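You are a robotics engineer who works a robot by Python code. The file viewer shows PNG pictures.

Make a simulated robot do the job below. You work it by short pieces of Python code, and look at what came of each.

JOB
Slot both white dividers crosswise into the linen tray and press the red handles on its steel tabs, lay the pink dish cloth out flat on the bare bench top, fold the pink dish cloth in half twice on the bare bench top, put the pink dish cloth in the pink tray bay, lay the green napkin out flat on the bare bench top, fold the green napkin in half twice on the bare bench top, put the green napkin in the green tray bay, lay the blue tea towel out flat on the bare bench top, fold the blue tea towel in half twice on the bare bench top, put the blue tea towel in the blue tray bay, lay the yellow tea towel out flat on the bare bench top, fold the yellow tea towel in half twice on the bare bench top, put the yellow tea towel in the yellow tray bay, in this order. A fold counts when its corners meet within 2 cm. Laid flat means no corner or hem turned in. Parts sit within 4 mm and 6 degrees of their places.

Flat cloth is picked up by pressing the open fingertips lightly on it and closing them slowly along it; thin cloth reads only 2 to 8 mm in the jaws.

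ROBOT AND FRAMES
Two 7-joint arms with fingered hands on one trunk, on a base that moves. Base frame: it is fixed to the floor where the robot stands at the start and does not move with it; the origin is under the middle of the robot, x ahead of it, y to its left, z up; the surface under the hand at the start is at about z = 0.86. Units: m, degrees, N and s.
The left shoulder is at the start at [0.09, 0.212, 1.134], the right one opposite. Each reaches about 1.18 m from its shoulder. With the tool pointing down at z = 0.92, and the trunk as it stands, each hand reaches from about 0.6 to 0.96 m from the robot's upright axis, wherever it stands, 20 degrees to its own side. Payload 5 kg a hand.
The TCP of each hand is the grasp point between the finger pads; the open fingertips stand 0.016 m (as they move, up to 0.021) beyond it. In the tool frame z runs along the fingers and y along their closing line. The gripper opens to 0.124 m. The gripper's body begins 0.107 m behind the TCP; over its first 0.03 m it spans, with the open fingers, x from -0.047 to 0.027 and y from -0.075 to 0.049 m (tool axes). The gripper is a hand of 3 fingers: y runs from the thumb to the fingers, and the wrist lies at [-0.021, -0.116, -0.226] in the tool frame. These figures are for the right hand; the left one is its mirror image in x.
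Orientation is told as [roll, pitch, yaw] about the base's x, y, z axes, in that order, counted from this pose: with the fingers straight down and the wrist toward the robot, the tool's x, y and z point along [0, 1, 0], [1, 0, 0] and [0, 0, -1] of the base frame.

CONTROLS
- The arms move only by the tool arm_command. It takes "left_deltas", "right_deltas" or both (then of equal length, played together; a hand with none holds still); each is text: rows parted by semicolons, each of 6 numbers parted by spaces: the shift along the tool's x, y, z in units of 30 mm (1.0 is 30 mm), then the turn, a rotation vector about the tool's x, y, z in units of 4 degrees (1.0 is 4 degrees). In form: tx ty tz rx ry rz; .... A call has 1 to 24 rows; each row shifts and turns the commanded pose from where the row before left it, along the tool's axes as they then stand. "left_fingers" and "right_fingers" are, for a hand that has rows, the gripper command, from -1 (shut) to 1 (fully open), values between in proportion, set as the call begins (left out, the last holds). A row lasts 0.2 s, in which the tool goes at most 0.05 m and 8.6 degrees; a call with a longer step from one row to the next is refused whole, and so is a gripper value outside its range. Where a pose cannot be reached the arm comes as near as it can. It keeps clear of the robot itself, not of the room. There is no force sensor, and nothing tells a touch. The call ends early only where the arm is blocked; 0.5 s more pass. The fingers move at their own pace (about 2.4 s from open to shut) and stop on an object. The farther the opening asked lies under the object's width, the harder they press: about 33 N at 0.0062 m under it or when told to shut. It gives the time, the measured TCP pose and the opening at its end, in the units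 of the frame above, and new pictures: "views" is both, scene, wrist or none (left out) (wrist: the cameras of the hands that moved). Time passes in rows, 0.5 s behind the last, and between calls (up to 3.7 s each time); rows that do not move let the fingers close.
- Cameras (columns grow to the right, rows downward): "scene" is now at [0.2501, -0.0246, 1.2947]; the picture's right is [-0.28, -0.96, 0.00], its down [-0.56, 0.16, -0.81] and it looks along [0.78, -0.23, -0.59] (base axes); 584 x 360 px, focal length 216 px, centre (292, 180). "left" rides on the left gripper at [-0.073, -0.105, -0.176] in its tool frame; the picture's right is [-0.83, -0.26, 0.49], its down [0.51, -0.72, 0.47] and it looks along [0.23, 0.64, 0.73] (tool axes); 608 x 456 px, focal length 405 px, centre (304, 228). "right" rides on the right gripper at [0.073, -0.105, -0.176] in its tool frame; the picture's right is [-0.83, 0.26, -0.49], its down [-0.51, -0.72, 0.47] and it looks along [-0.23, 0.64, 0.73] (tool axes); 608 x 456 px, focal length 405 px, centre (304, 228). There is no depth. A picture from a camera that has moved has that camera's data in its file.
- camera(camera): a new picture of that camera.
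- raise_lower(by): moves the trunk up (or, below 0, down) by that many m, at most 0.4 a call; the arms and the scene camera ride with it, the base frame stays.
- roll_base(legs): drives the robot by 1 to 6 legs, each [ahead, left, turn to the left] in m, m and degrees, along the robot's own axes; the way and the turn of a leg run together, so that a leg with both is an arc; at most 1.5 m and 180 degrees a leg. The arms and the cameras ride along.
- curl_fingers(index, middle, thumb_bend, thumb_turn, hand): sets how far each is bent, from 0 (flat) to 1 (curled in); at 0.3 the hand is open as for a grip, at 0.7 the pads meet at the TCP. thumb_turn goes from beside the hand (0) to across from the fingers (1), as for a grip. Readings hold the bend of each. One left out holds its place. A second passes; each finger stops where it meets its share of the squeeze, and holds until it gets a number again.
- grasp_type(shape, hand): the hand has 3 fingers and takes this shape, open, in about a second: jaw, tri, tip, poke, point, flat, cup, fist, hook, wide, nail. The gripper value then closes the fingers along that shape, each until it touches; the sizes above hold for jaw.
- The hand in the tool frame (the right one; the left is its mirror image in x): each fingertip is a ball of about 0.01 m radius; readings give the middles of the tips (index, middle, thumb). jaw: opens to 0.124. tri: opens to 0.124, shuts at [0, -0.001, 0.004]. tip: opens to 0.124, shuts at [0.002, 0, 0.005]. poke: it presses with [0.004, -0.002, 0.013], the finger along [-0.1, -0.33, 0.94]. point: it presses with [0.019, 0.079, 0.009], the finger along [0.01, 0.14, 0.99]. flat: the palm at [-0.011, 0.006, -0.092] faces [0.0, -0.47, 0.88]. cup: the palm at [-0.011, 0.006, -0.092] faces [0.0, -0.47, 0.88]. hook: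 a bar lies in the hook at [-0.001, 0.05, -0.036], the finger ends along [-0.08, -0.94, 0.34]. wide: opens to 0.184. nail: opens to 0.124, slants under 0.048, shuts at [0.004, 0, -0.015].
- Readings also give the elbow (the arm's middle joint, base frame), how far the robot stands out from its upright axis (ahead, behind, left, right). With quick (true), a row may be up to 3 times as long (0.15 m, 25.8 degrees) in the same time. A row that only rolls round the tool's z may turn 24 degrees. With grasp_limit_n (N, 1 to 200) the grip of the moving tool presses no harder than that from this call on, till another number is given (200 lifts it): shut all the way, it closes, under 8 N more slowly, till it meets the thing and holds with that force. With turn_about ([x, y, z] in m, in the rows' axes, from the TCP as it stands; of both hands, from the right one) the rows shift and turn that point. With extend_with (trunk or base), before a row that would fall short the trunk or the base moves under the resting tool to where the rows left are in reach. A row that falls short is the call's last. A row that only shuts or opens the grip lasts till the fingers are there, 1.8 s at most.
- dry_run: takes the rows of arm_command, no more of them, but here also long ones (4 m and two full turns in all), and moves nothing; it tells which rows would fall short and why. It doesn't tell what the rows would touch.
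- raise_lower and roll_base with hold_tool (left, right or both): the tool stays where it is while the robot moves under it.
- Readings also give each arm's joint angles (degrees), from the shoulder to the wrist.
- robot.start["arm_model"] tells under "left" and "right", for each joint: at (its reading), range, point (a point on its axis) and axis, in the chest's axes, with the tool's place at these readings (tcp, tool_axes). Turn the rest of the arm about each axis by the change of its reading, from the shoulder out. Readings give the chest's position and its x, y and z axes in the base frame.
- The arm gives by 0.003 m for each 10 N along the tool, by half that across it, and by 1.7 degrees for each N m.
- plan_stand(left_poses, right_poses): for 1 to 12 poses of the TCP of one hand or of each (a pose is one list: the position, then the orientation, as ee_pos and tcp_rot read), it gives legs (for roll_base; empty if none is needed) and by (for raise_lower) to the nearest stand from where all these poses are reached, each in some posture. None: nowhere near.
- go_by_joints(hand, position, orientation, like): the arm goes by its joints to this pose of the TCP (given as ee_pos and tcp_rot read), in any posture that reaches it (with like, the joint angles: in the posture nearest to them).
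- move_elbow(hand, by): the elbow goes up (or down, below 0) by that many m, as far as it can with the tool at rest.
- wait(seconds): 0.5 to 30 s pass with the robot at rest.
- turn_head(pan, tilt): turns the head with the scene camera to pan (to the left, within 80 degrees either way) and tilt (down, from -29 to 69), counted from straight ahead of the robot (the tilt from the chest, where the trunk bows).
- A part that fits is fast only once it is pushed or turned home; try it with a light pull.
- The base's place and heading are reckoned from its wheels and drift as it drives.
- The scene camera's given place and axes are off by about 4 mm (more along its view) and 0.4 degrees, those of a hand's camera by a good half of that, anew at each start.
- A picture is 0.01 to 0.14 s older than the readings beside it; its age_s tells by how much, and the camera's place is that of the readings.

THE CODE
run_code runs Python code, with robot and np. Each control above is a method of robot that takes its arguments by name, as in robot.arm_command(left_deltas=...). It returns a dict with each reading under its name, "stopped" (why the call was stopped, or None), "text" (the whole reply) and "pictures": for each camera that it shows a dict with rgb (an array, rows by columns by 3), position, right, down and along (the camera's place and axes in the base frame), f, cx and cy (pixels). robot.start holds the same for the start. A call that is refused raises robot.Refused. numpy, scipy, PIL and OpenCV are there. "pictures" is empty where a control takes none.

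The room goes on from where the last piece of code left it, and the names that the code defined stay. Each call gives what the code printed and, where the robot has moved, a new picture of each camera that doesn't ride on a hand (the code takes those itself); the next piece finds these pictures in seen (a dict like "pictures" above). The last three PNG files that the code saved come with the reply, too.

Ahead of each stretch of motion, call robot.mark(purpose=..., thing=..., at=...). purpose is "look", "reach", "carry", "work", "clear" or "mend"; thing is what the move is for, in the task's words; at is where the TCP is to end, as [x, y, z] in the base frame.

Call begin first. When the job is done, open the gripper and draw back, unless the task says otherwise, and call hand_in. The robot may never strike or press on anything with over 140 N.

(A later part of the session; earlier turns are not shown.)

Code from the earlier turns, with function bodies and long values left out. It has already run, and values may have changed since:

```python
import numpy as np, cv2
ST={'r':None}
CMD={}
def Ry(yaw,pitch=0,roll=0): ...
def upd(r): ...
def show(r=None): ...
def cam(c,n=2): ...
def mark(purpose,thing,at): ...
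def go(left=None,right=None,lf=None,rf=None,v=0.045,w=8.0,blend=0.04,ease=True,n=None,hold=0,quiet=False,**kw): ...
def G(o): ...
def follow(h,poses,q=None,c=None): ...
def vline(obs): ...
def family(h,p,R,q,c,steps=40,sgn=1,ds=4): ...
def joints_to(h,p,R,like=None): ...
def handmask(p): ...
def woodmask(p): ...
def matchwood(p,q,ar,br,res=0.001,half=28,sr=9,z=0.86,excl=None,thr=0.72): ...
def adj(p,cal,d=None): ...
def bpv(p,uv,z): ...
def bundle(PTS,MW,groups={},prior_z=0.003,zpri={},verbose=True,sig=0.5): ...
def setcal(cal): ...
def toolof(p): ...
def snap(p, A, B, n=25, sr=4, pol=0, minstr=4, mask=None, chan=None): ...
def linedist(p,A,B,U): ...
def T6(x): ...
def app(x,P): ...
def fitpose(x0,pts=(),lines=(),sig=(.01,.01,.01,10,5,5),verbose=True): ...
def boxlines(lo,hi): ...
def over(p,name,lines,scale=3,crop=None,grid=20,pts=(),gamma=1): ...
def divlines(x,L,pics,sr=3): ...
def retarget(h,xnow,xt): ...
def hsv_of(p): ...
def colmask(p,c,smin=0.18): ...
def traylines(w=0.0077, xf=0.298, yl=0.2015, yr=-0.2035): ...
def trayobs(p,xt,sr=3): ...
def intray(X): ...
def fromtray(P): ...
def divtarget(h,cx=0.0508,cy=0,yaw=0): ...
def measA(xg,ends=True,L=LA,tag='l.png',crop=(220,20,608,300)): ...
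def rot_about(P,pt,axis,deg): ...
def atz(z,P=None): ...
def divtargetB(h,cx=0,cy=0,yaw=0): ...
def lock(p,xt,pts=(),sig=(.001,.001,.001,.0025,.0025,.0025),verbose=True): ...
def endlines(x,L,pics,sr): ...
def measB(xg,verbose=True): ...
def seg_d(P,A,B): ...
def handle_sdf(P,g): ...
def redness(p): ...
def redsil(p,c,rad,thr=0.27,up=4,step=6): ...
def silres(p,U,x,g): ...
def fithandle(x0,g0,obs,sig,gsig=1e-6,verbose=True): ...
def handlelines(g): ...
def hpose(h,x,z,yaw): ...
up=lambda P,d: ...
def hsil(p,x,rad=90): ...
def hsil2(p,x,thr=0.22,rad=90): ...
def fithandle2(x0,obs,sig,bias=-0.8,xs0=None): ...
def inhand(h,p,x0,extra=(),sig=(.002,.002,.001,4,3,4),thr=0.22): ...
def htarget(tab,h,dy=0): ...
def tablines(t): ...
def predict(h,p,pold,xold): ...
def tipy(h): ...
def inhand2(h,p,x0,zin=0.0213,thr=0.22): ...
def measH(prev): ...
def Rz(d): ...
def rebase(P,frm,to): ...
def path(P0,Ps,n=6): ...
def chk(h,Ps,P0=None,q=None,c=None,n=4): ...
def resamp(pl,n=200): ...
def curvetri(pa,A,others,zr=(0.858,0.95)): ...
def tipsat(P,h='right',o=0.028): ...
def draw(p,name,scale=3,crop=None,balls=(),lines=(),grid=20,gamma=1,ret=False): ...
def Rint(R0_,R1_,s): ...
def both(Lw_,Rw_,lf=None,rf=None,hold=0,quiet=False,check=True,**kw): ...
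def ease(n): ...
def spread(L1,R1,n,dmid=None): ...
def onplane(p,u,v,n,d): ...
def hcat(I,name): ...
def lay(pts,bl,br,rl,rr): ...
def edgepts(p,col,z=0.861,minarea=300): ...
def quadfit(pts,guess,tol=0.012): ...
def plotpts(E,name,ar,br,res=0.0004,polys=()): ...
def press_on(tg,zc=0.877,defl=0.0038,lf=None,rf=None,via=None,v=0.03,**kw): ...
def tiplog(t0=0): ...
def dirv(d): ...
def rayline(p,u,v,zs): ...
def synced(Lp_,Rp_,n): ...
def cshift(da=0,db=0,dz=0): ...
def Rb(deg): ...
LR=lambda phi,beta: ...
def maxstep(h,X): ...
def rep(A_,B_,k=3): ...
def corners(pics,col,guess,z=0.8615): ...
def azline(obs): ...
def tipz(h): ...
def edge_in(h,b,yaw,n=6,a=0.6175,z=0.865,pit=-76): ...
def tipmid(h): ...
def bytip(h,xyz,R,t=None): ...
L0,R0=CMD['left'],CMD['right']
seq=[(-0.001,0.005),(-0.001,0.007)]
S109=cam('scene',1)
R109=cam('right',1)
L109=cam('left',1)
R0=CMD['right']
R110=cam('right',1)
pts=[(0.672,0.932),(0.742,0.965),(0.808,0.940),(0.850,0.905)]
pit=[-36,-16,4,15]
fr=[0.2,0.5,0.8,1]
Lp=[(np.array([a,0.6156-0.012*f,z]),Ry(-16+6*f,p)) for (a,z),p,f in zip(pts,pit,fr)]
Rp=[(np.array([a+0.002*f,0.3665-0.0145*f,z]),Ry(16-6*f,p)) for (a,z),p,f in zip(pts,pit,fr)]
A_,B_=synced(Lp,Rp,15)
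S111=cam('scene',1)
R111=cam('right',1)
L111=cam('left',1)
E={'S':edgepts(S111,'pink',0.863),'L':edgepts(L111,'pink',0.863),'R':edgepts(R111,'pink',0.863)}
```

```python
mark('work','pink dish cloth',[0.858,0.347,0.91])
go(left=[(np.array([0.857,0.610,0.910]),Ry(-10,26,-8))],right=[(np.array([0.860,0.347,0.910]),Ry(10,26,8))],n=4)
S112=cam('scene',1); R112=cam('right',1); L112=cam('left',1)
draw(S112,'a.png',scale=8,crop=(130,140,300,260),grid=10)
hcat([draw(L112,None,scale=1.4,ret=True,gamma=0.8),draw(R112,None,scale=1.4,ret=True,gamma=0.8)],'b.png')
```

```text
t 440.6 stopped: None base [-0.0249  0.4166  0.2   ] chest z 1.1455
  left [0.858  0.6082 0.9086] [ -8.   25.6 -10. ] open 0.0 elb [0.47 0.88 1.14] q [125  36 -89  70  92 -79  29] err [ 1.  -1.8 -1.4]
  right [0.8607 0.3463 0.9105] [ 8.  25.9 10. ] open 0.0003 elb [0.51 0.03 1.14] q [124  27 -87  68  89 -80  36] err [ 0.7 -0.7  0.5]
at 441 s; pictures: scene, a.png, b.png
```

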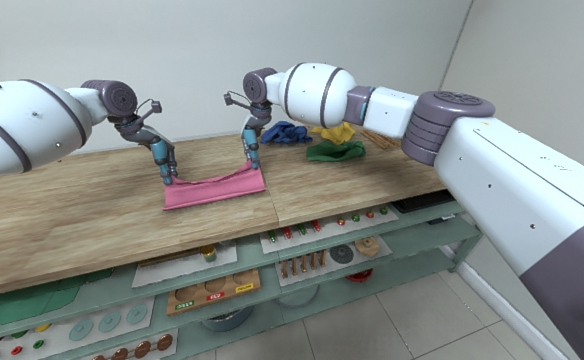

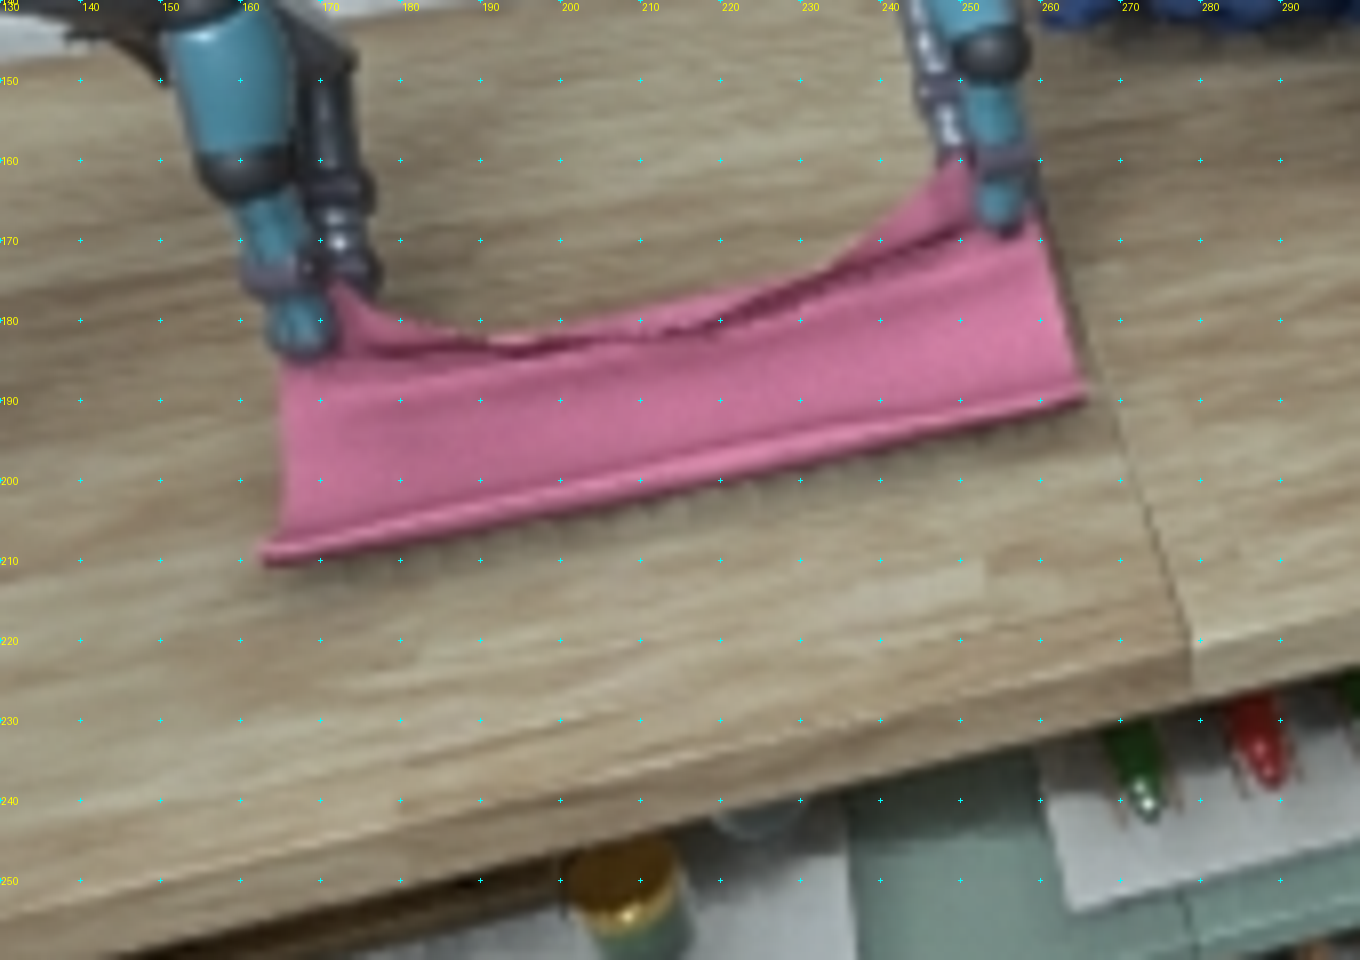

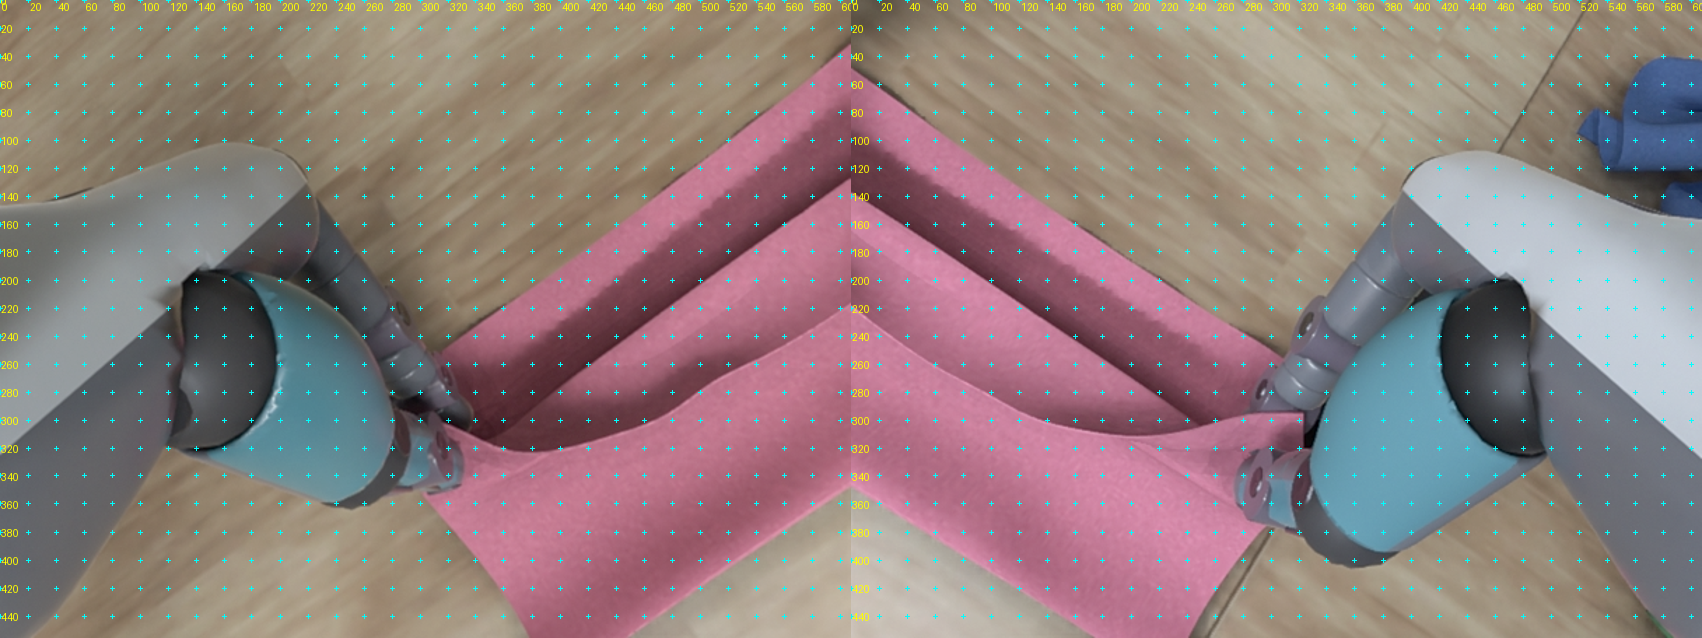

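```python
mark('work','pink dish cloth',[0.852,0.349,0.91])
Lp=[(np.array([0.850,0.608,0.910]),Ry(-10,45,-22))]; Rp=[(np.array([0.853,0.349,0.910]),Ry(10,45,22))]
A_,B_=synced(Lp,Rp,5); rep(A_,B_)
r=both(A_,B_)
S113=cam('scene',1); R113=cam('right',1); L113=cam('left',1)
draw(S113,'a.png',scale=8,crop=(130,140,300,260),grid=10)
hcat([draw(L113,None,scale=1.4,ret=True,gamma=0.8),draw(R113,None,scale=1.4,ret=True,gamma=0.8)],'b.png')
```

```text
left step (np.float64(0.002), np.float64(5.8)) [[125, 35, -89, 67, 94, -81, 28], [123, 30, -87, 53, 104, -91, 27], [122, 29, -87, 50, 106, -93, 27]] e 0.0
right step (np.float64(0.002), np.float64(5.8)) [[124, 26, -87, 66, 91, -82, 36], [122, 21, -84, 53, 101, -90, 34], [121, 20, -84, 49, 103, -92, 34]] e 0.0
t 442.5 stopped: None base [-0.0249  0.4166  0.2   ] chest z 1.1455
  left [0.8506 0.6079 0.9085] [-22.2  45.1 -10.3] open 0.0 elb [0.51 0.83 1.13] q [122  28 -86  49 105 -94  26] err [ 0.6 -0.1 -1.5]
  right [0.8548 0.3487 0.9094] [22.1 44.7  9.8] open 0.0003 elb [0.53 0.08 1.12] q [121  20 -82  49 102 -92  34] err [ 1.8 -0.3 -0.6]
at 443 s; pictures: scene, a.png, b.png
```

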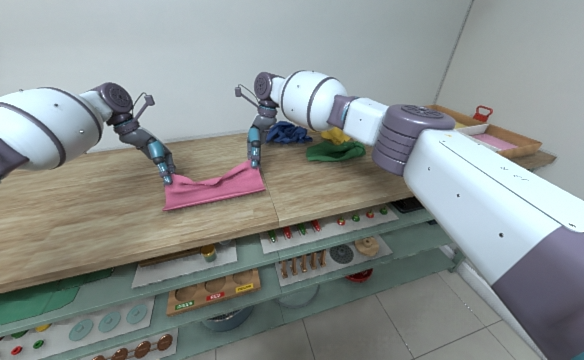

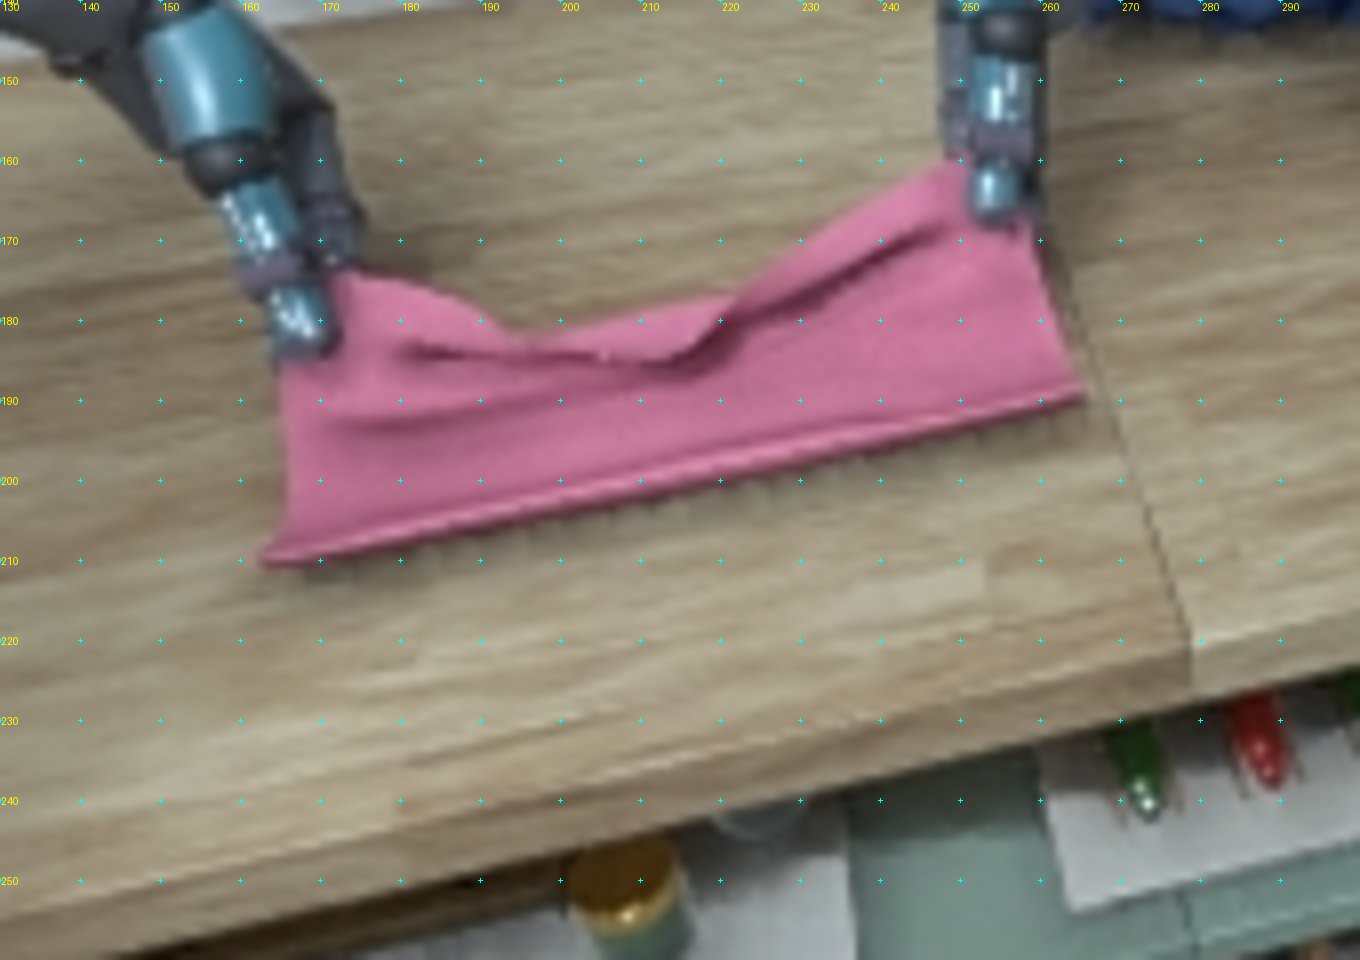

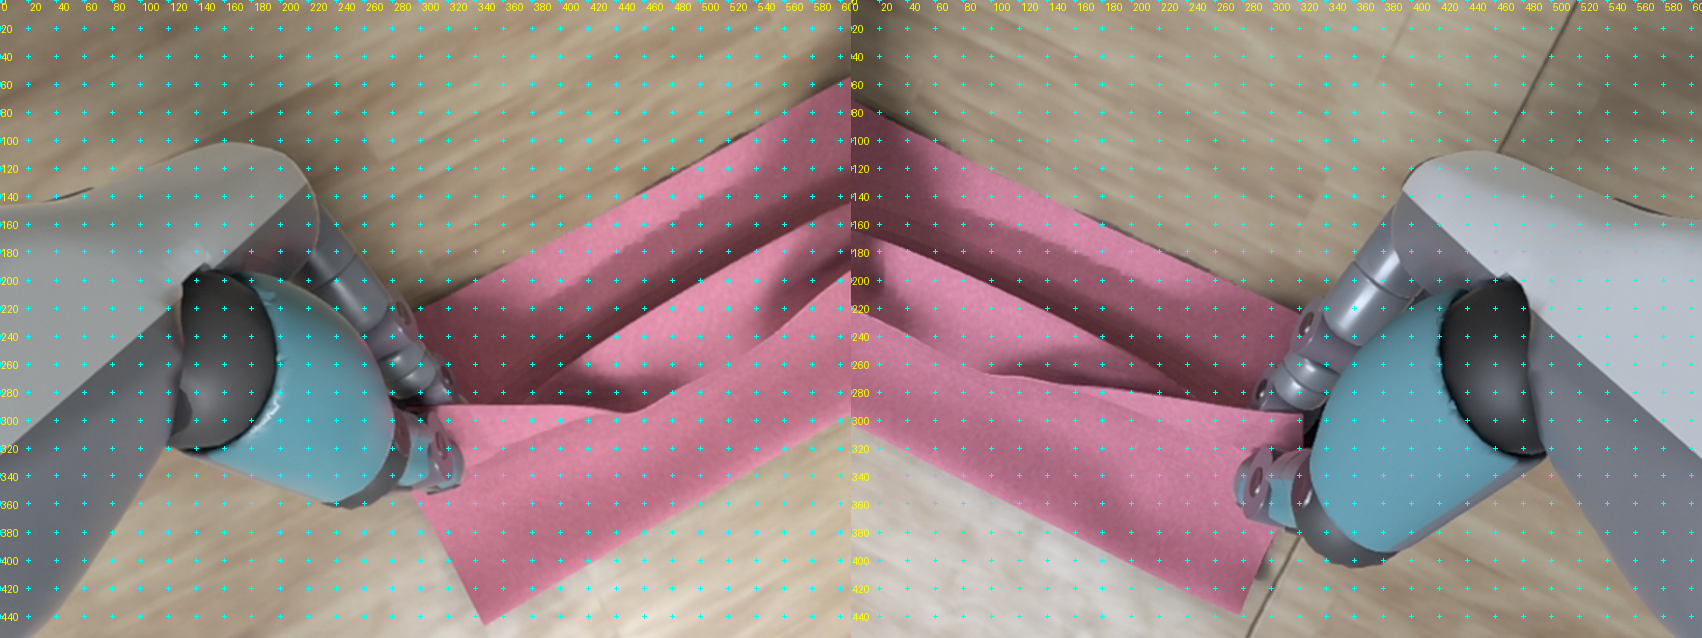

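```python
Lp=[(np.array([0.848,0.6135,0.912]),Ry(-10,45,-25))]; Rp=[(np.array([0.851,0.3435,0.912]),Ry(10,45,25))]
A_,B_=synced(Lp,Rp,3)
r=both(A_,B_)
S114=cam('scene',1); R114=cam('right',1); L114=cam('left',1)
draw(S114,'a.png',scale=8,crop=(130,140,300,260),grid=10)
hcat([draw(L114,None,scale=1.4,ret=True,gamma=0.8),draw(R114,None,scale=1.4,ret=True,gamma=0.8)],'b.png')
```

```text
t 444.4 stopped: None base [-0.0248  0.4166  0.2   ] chest z 1.1439
  left [0.8493 0.6108 0.9116] [-25.   45.  -10.2] open 0.0 elb [0.5  0.84 1.12] q [122  30 -87  51 108 -92  28] err [ 1.3 -2.7 -0.4]
  right [0.852  0.3434 0.9129] [25.1 44.8  9.8] open 0.0003 elb [0.52 0.06 1.11] q [121  22 -83  52 104 -91  36] err [ 1.  -0.1  0.9]
at 444 s; pictures: scene, a.png, b.png
```

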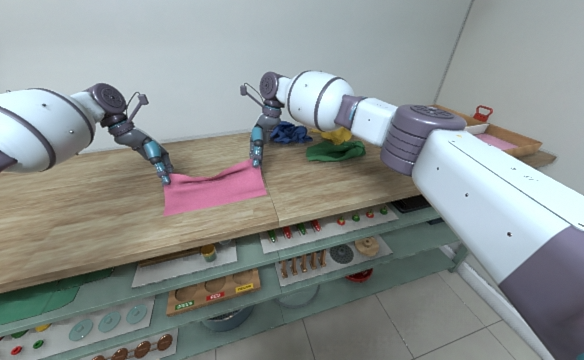

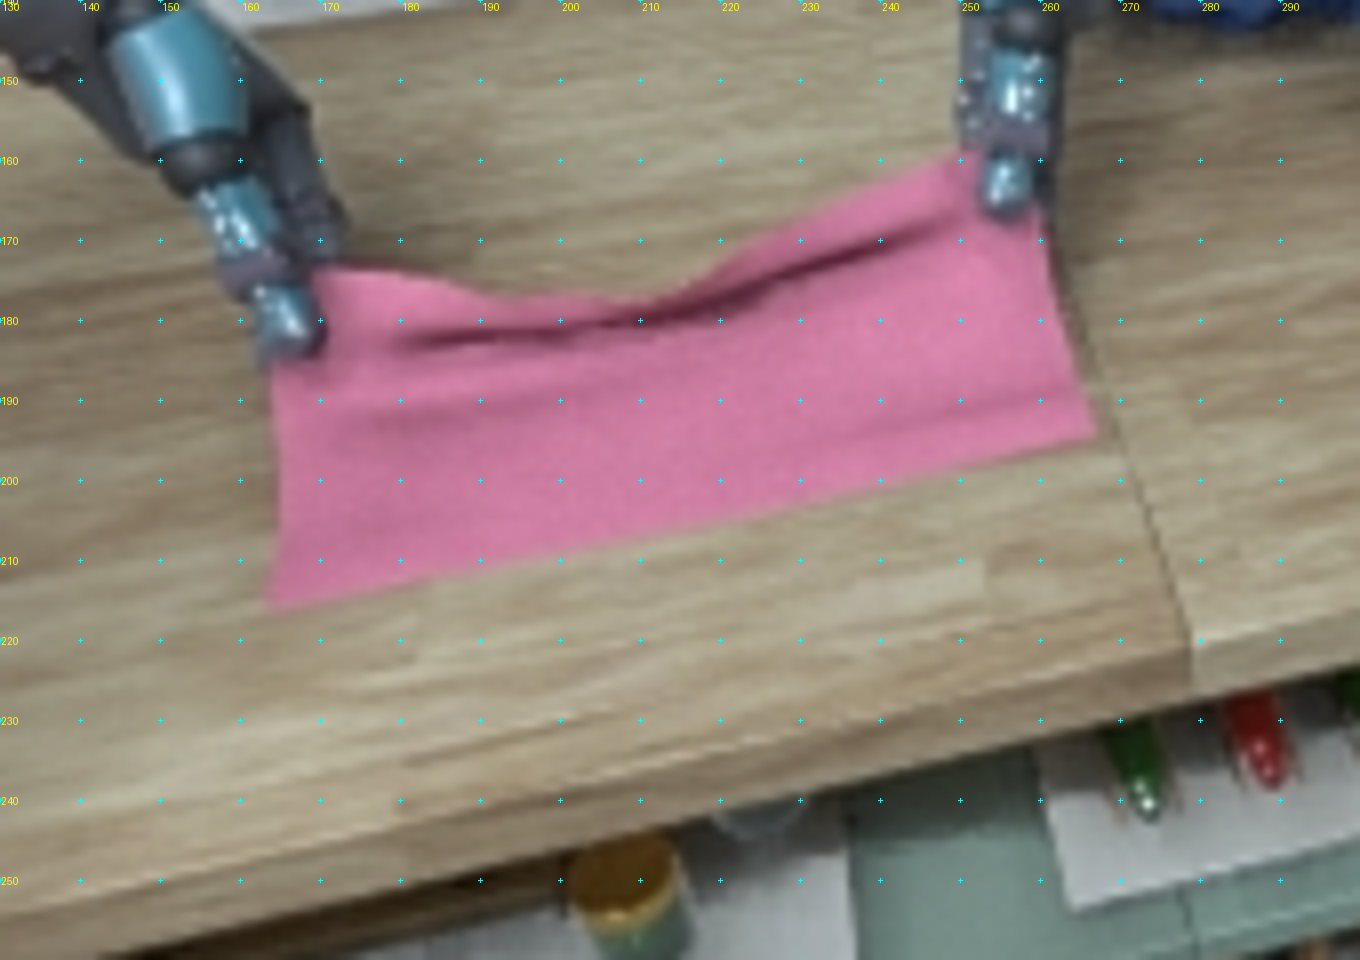

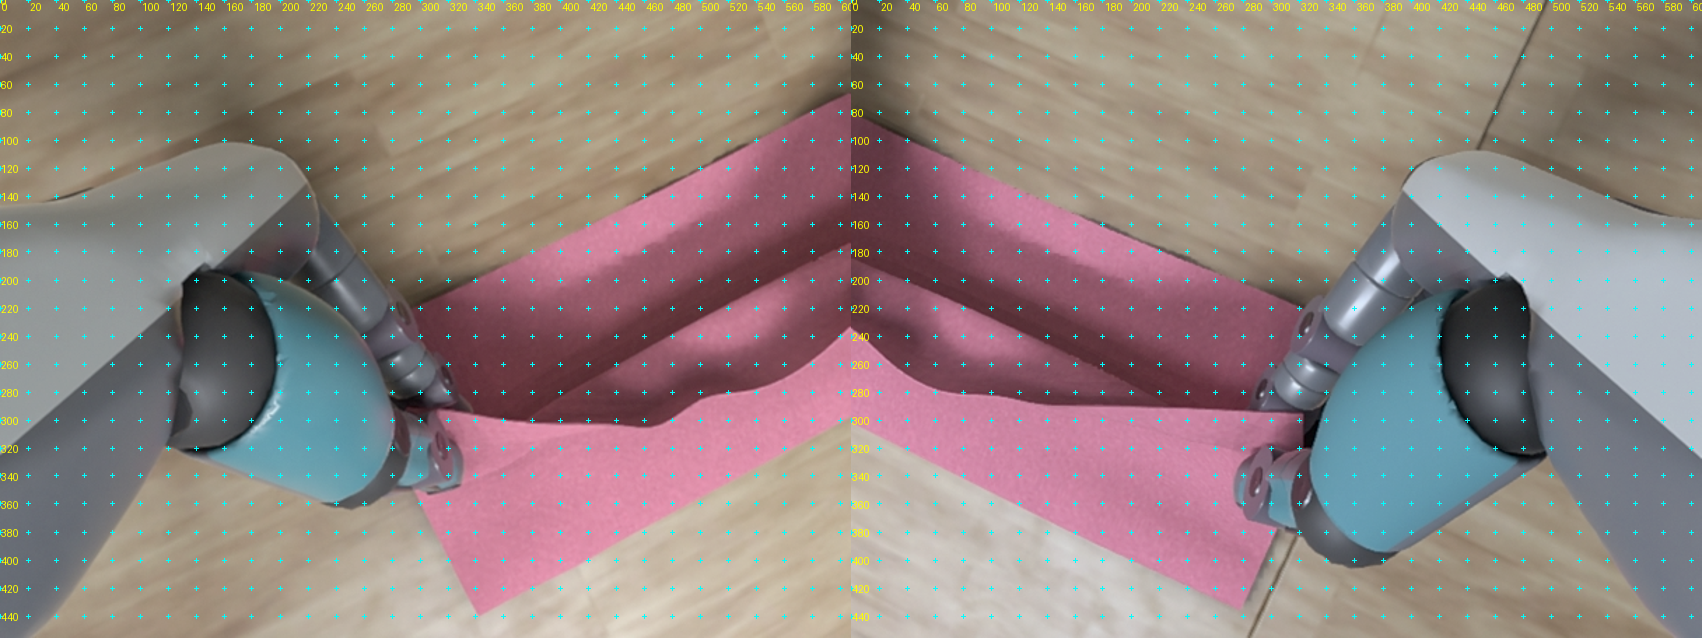

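```python
Lp=[(np.array([0.848,0.6185,0.912]),Ry(-10,46,-27))]; Rp=[(np.array([0.851,0.3395,0.912]),Ry(10,46,27))]
A_,B_=synced(Lp,Rp,2)
r=both(A_,B_)
S115=cam('scene',1); R115=cam('right',1); L115=cam('left',1)
draw(S115,'a.png',scale=8,crop=(130,140,300,260),grid=10)
hcat([draw(L115,None,scale=1.4,ret=True,gamma=0.8),draw(R115,None,scale=1.4,ret=True,gamma=0.8)],'b.png')
```

```text
t 445.3 stopped: None base [-0.0248  0.4166  0.2   ] chest z 1.1439
  left [0.8495 0.616  0.9112] [-26.9  45.8 -10.1] open 0.0 elb [0.5  0.84 1.12] q [122  30 -86  50 108 -93  28] err [ 1.5 -2.5 -0.8]
  right [0.8498 0.339  0.9131] [27.2 46.  10. ] open 0.0003 elb [0.52 0.05 1.11] q [120  23 -82  51 105 -92  37] err [-1.2 -0.5  1.1]
at 445 s; pictures: scene, a.png, b.png
```

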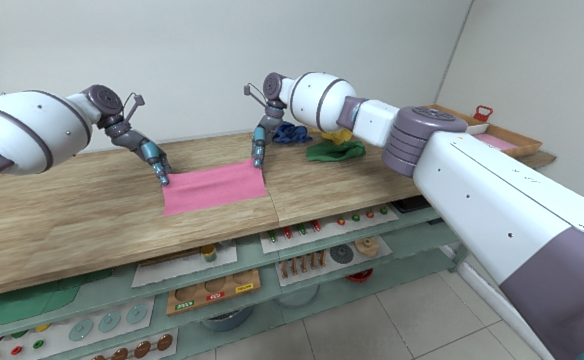

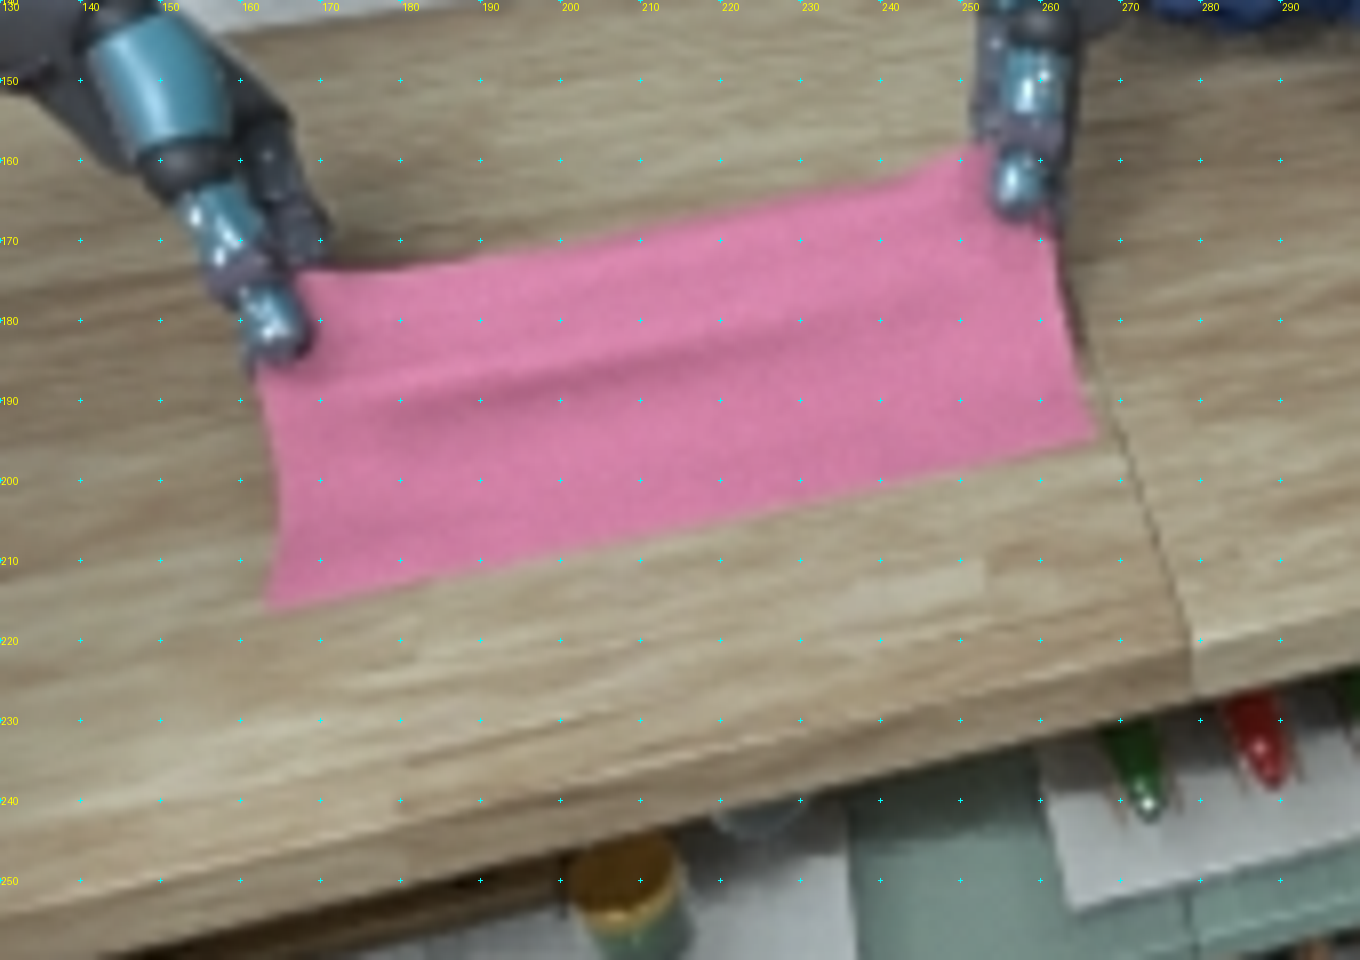

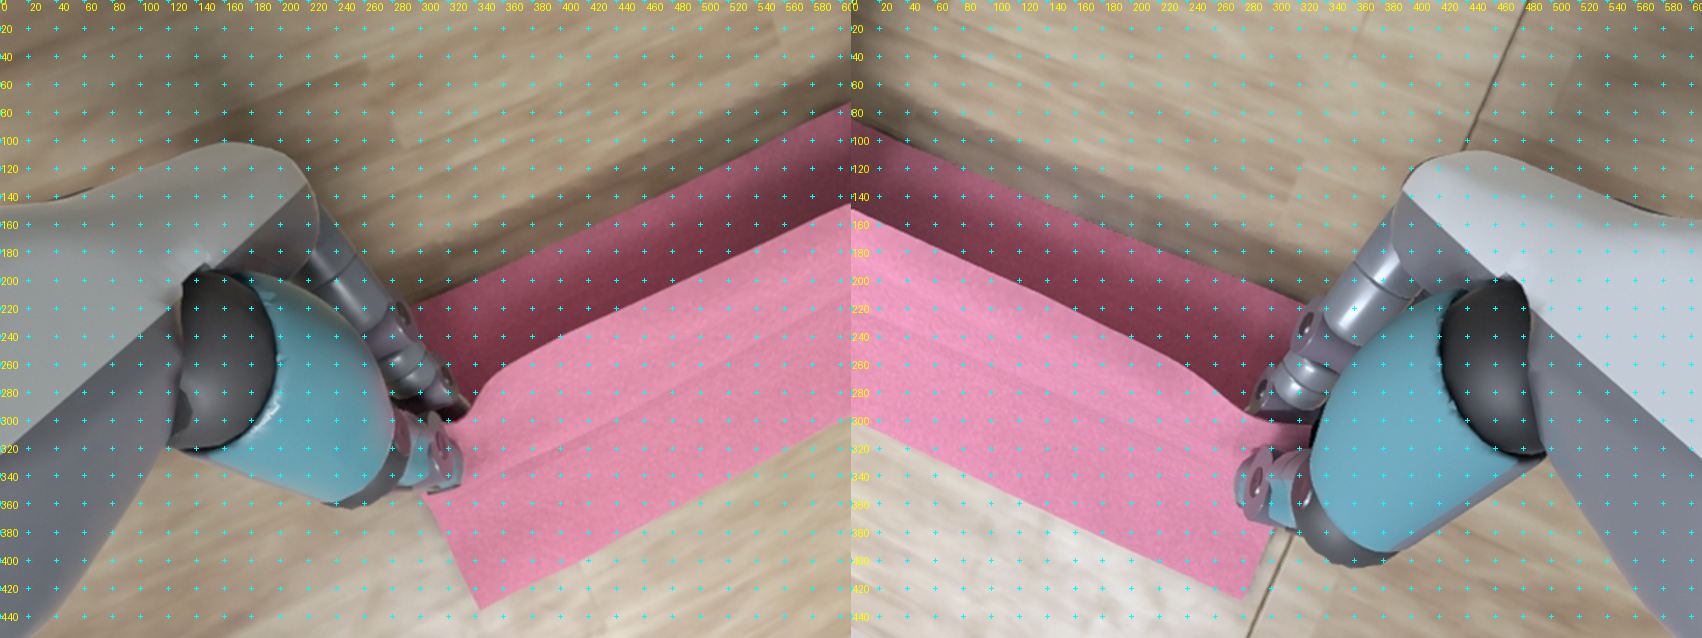

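```python
mark('work','pink dish cloth',[0.856,0.345,0.897])
Lp=[(np.array([0.853,0.6115,0.898]),Ry(-10,20,-10))]; Rp=[(np.array([0.857,0.3455,0.898]),Ry(10,20,10))]
A_,B_=synced(Lp,Rp,5); rep(A_,B_)
r=both(A_,B_)
S116=cam('scene',1); R116=cam('right',1); L116=cam('left',1)
draw(S116,'a.png',scale=8,crop=(130,140,300,260),grid=10)
hcat([draw(L116,None,scale=1.4,ret=True,gamma=0.8),draw(R116,None,scale=1.4,ret=True,gamma=0.8)],'b.png')
```

```text
left step (np.float64(0.004), np.float64(7.7)) [[122, 32, -86, 55, 106, -90, 29], [124, 39, -89, 73, 93, -75, 31], [124, 40, -89, 77, 89, -72, 32]] e 0.0
right step (np.float64(0.004), np.float64(7.7)) [[121, 24, -83, 55, 103, -89, 37], [122, 30, -86, 72, 89, -76, 39], [123, 31, -87, 76, 85, -73, 40]] e 0.0
t 446.8 stopped: None base [-0.0249  0.4166  0.2   ] chest z 1.1426
  left [0.8538 0.6088 0.8967] [-10.2  20.  -10.4] open 0.0 elb [0.46 0.91 1.14] q [124  40 -89  77  90 -72  32] err [ 0.8 -2.7 -1.3]
  right [0.8584 0.3435 0.8992] [10.1 19.8  9.9] open 0.0003 elb [ 0.5  -0.01  1.13] q [123  31 -87  76  85 -73  40] err [ 1.4 -2.   1.2]
at 447 s; pictures: scene, a.png, b.png
```

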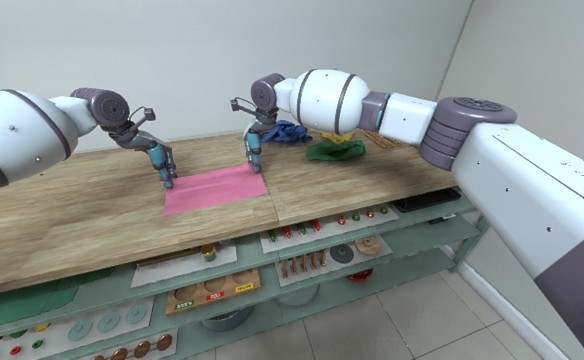

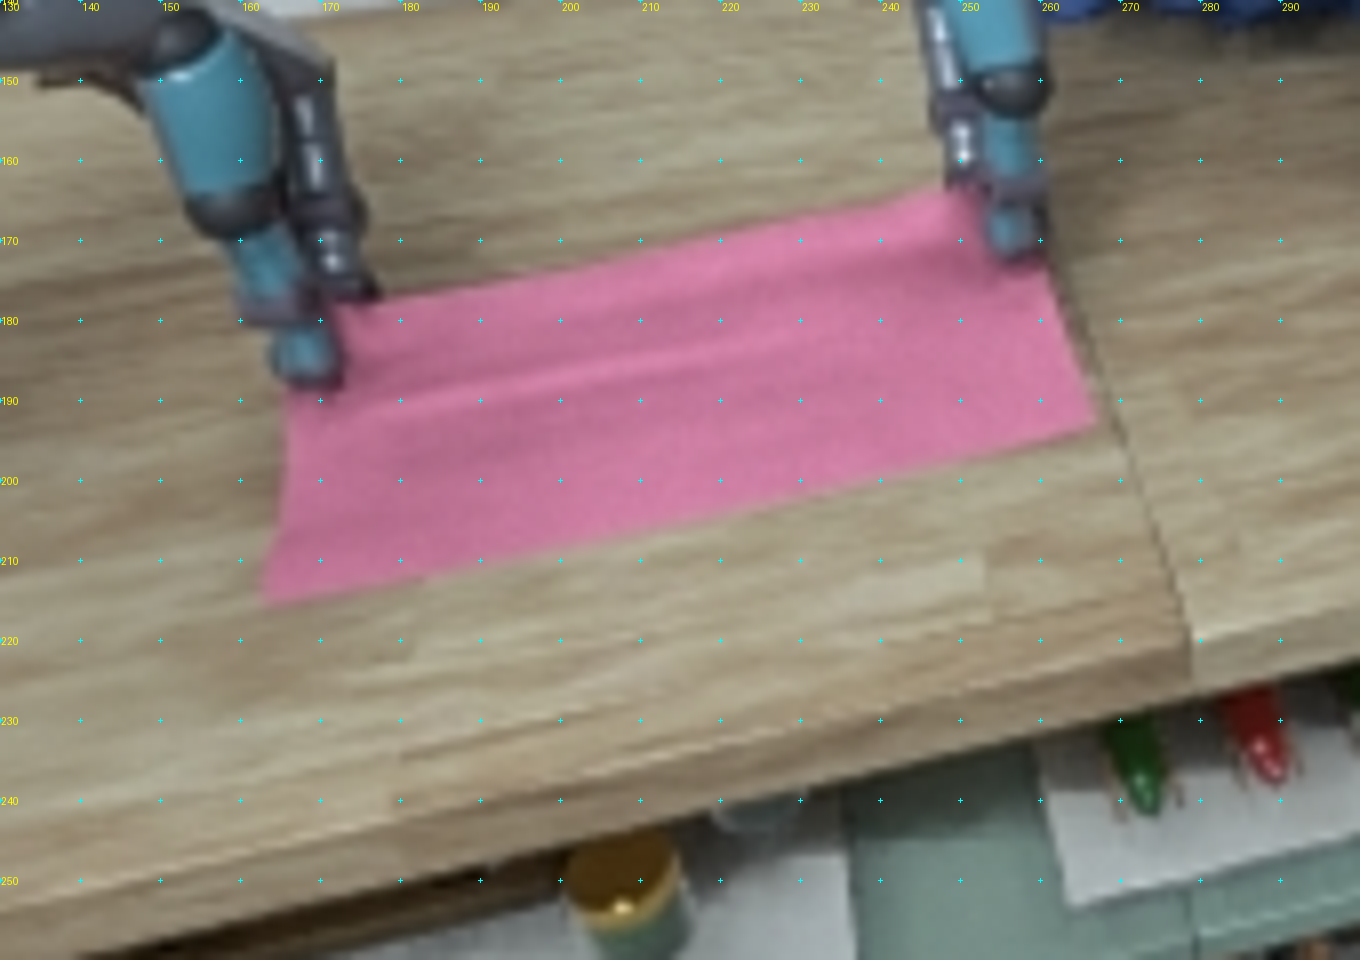

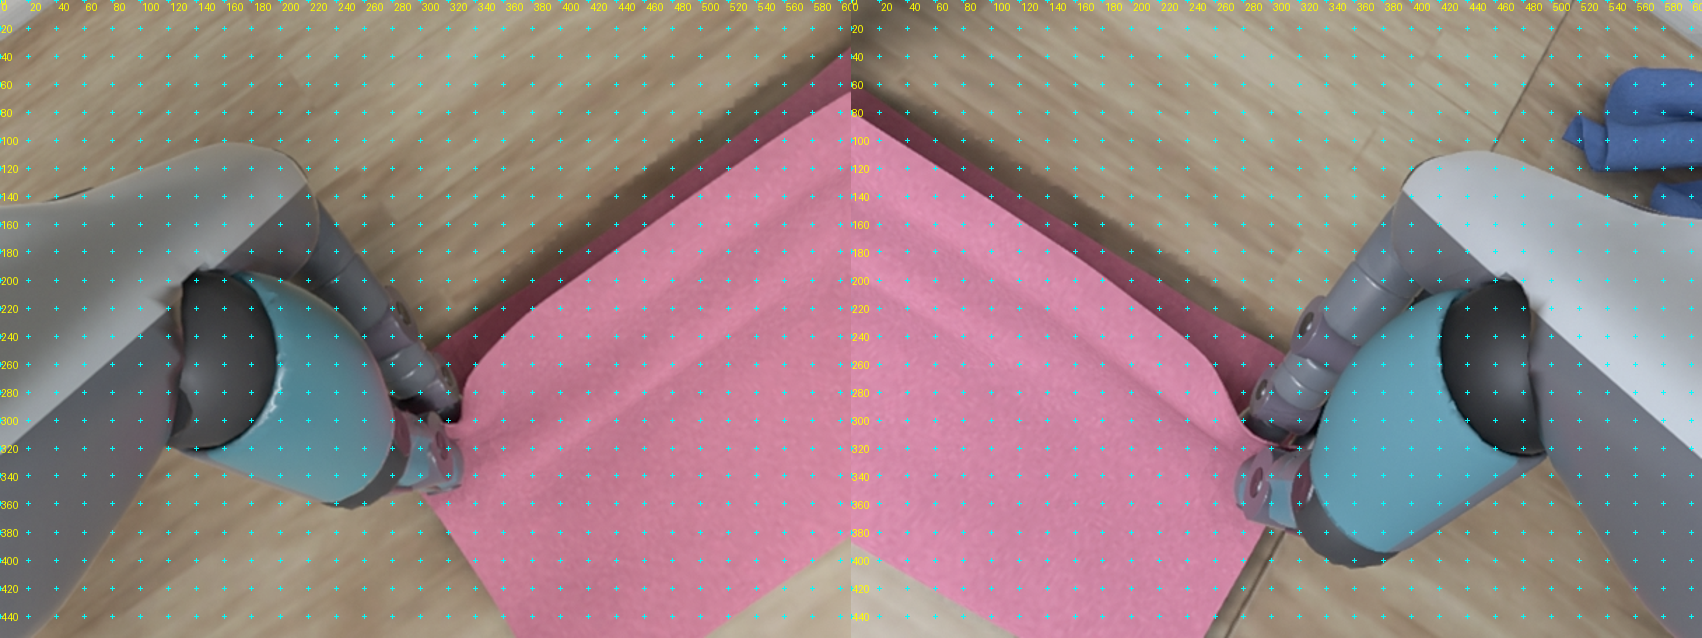

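```python
mark('clear','pink dish cloth',[0.86,0.345,0.955])
L0,R0=CMD['left'],CMD['right']
seq=[((0,0,0),20),((0,0,0),19),((0,0,0),17),((0,0,0.001),15),((0,0,0.001),14),((0.002,0,0.004),13),((0.004,0,0.014),11),((0.004,0,0.032),8),((0.0,0,0.055),4)]
both([(L0[0]+np.array(d),Ry(-10,p,-p/2)) for d,p in seq],[(R0[0]+np.array(d),Ry(10,p,p/2)) for d,p in seq],lf=G(0.09),rf=G(0.09))
S117=cam('scene',1); R117=cam('right',1); L117=cam('left',1)
draw(S117,'a.png',scale=8,crop=(130,140,300,260),grid=10)
hcat([draw(L117,None,scale=1.4,ret=True,gamma=0.8),draw(R117,None,scale=1.4,ret=True,gamma=0.8)],'b.png')
```

```text
t 450.1 stopped: None base [-0.0249  0.4166  0.2   ] chest z 1.1459
  left [0.8537 0.6077 0.952 ] [ -2.    3.7 -10.3] open 0.0883 elb [0.43 0.95 1.16] q [128  45 -90  91  74 -65  40] err [ 0.7 -3.8 -1. ]
  right [0.8565 0.3443 0.9536] [ 1.9  3.7 10. ] open 0.0926 elb [ 0.48 -0.04  1.16] q [127  36 -89  90  70 -68  49] err [-0.5 -1.2  0.6]
at 450 s; pictures: scene, a.png, b.png
```

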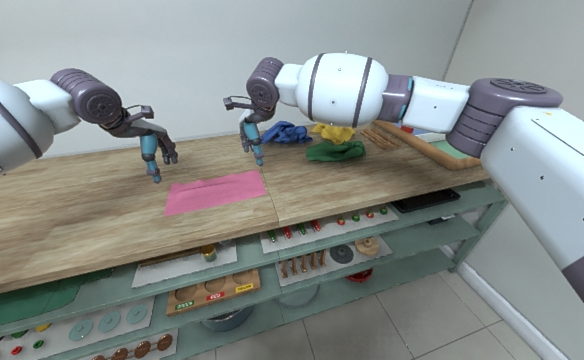

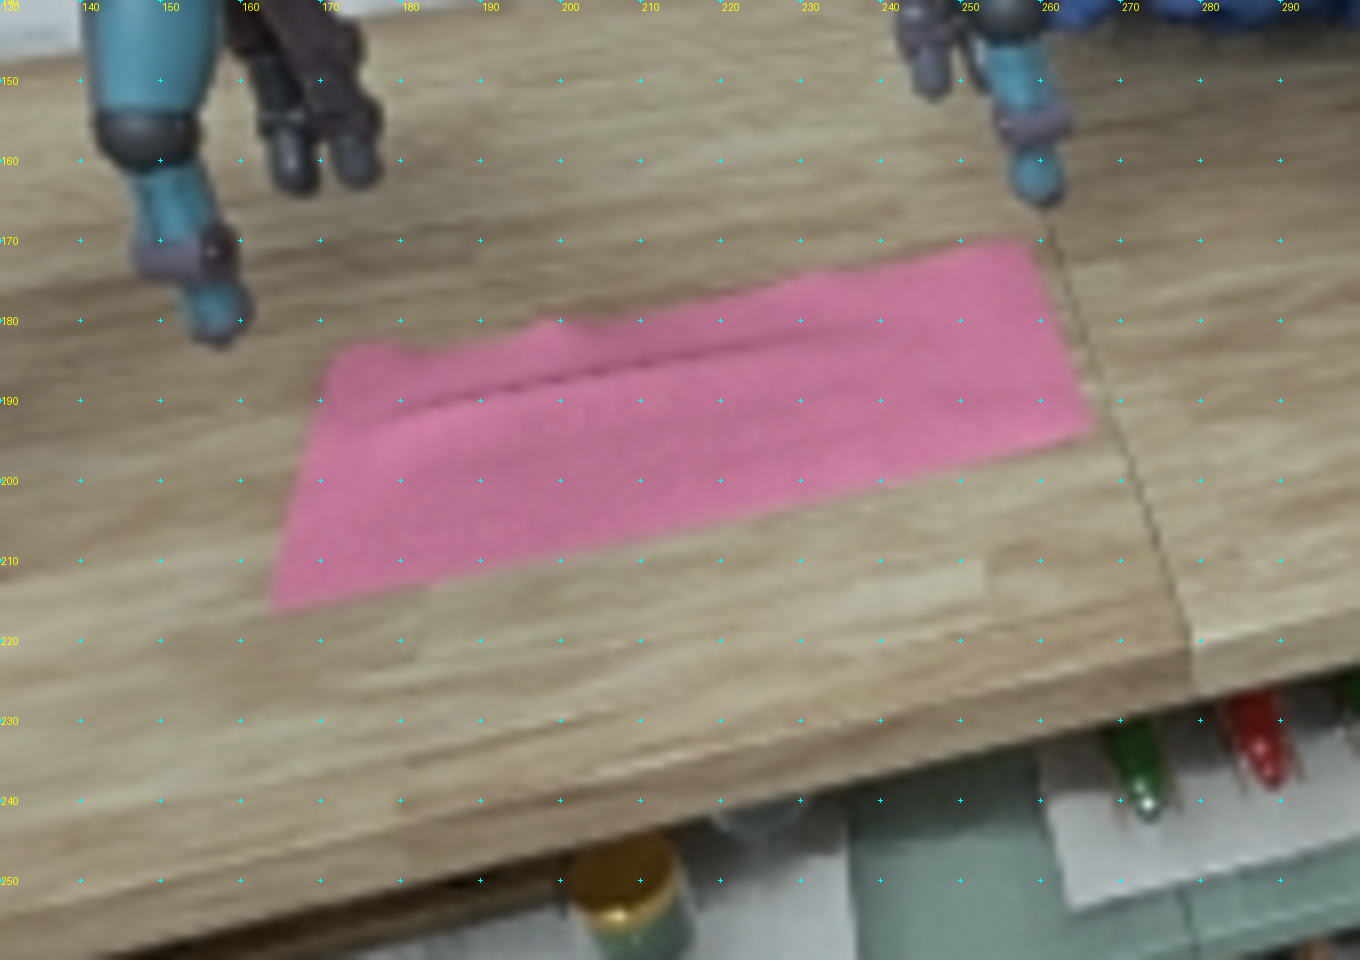

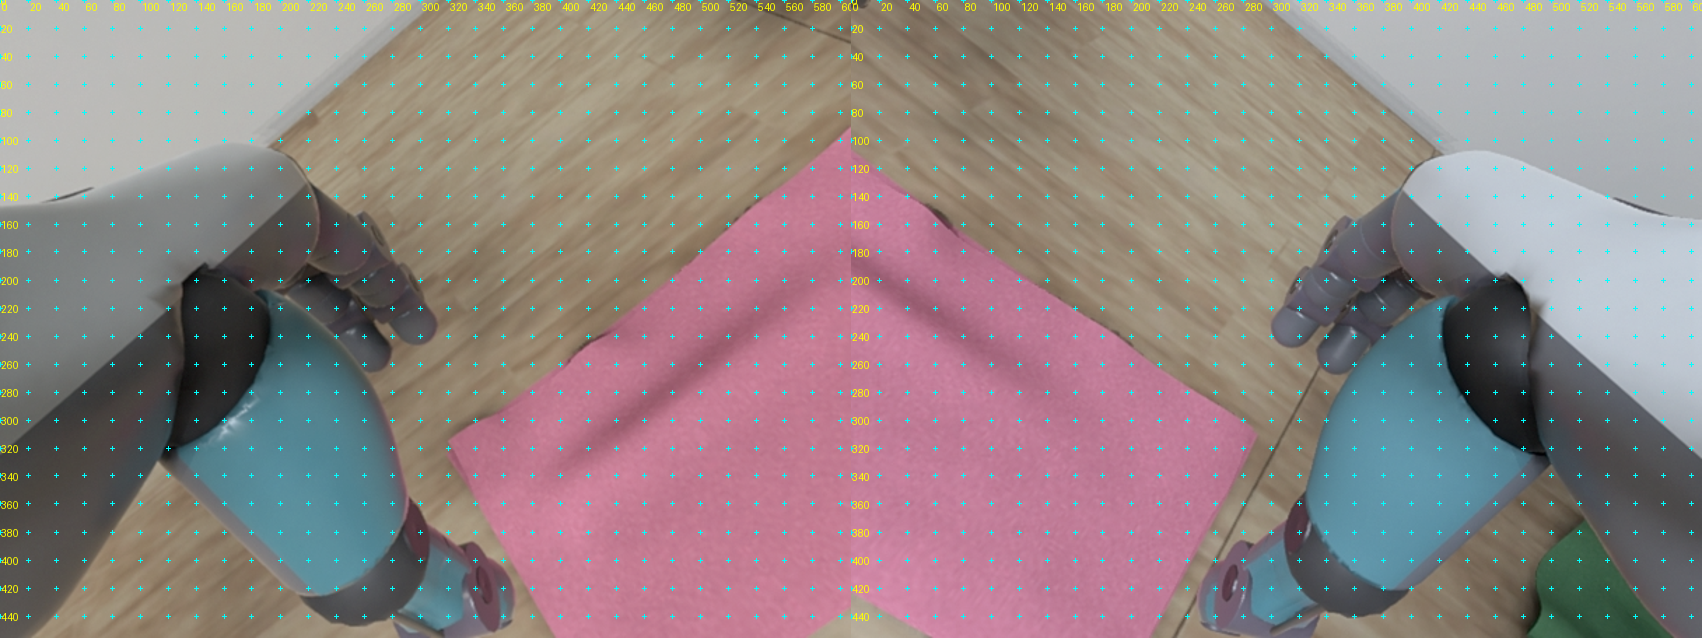

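```python
Q1=corners([S117,L117,R117],'pink',[(0.742,0.624),(0.747,0.328),(0.896,0.328),(0.893,0.625)],z=0.864)
ctr=Q1.mean(0); print(ctr)
Lp=[(np.array([ctr[0],ctr[1],0.93]),Ry(-90,0,0))]
Rp=[(np.array([0.72,0.27,0.97]),Ry(5,-15,12)),(np.array([0.58,0.25,0.93]),Ry(0,-45,22))]
A_,_=[ [ (CMD['left'][0]*(1-s)+Lp[0][0]*s+[0,0,0.015*np.sin(np.pi*s)],Rint(CMD['left'][1],Lp[0][1],s)) for s in ease(13)],None]
_,B_=synced(None,Rp,13); rep(A_,B_)
mark('reach','pink dish cloth',[ctr[0],ctr[1],0.86])
r=both(A_,B_,lf=1,rf=G(0.06))
upd(robot.grasp_type(shape='wide',hand='left')); show(); print(ST['r']['left_fingertips'],tipz('left'))
```

```text
[[0.7385, 0.6242], [0.7507, 0.3262], [0.8989, 0.3298], [0.8872, 0.6259]] [np.int64(167), np.int64(155), np.int64(612), np.int64(148)] sides [0.298 0.148 0.296 0.149]
[0.8188 0.4765]
left step (np.float64(0.014), np.float64(7.7)) [[128, 46, -90, 91, 76, -64, 36], [126, 44, -87, 89, 85, -61, 16], [124, 41, -84, 85, 97, -61, -11], [120, 36, -80, 79, 107, -67, -36], [119, 32, -79, 75, 112, -73, -51], [119, 32, -79, 75, 112, -73, -51]] e 0.0
right step (np.float64(0.028), np.float64(6.1)) [[127, 38, -89, 93, 68, -68, 51], [126, 49, -88, 109, 60, -63, 61], [121, 62, -86, 127, 44, -58, 75], [108, 73, -86, 142, 8, -52, 95], [114, 78, -109, 144, -30, -50, 121], [114, 78, -109, 144, -30, -50, 121]] e 0.0252
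DRY: right hand would fall short: row 11, 12, 13 (row 11: joint 4 at its end (1 is at the shoulder); short by 0.006 m and 1.0 degrees; the last pose is in reach with the trunk moved by 0.05 m; with extend_with the robot looks for a place from which the rows are in reach)
left fingertips at the last pose, as now bent (base frame): [[0.891, 0.197, 0.924], [0.915, 0.19, 0.924], [0.929, 0.301, 0.926]]
right fingertips at the last pose, as now bent (base frame): [[0.666, 0.091, 0.967], [0.667, 0.066, 0.961], [0.59, 0.101, 0.887]]
t 451.0 stopped: None base [-0.0249  0.4166  0.2   ] chest z 1.146
  left [0.8539 0.6082 0.9527] [ -2.    3.8 -10.3] open 0.1758 elb [0.43 0.95 1.16] q [128  45 -90  91  74 -65  40] err [ 0.9 -3.3 -0.3]
  right [0.8563 0.3443 0.9535] [ 2.   3.8 10. ] open 0.0926 elb [ 0.48 -0.04  1.16] q [127  36 -89  90  70 -68  49] err [-0.7 -1.2  0.5]
[[-0.0091, 0.0996, -0.0177], [0.0152, 0.0986, -0.0162], [0.001, -0.102, -0.0167]] [array([0.9513, 0.5819, 0.9641]), array([0.9545, 0.6059, 0.9618]), array([0.7551, 0.6278, 0.9761])]
at 451 s; pictures: scene
```

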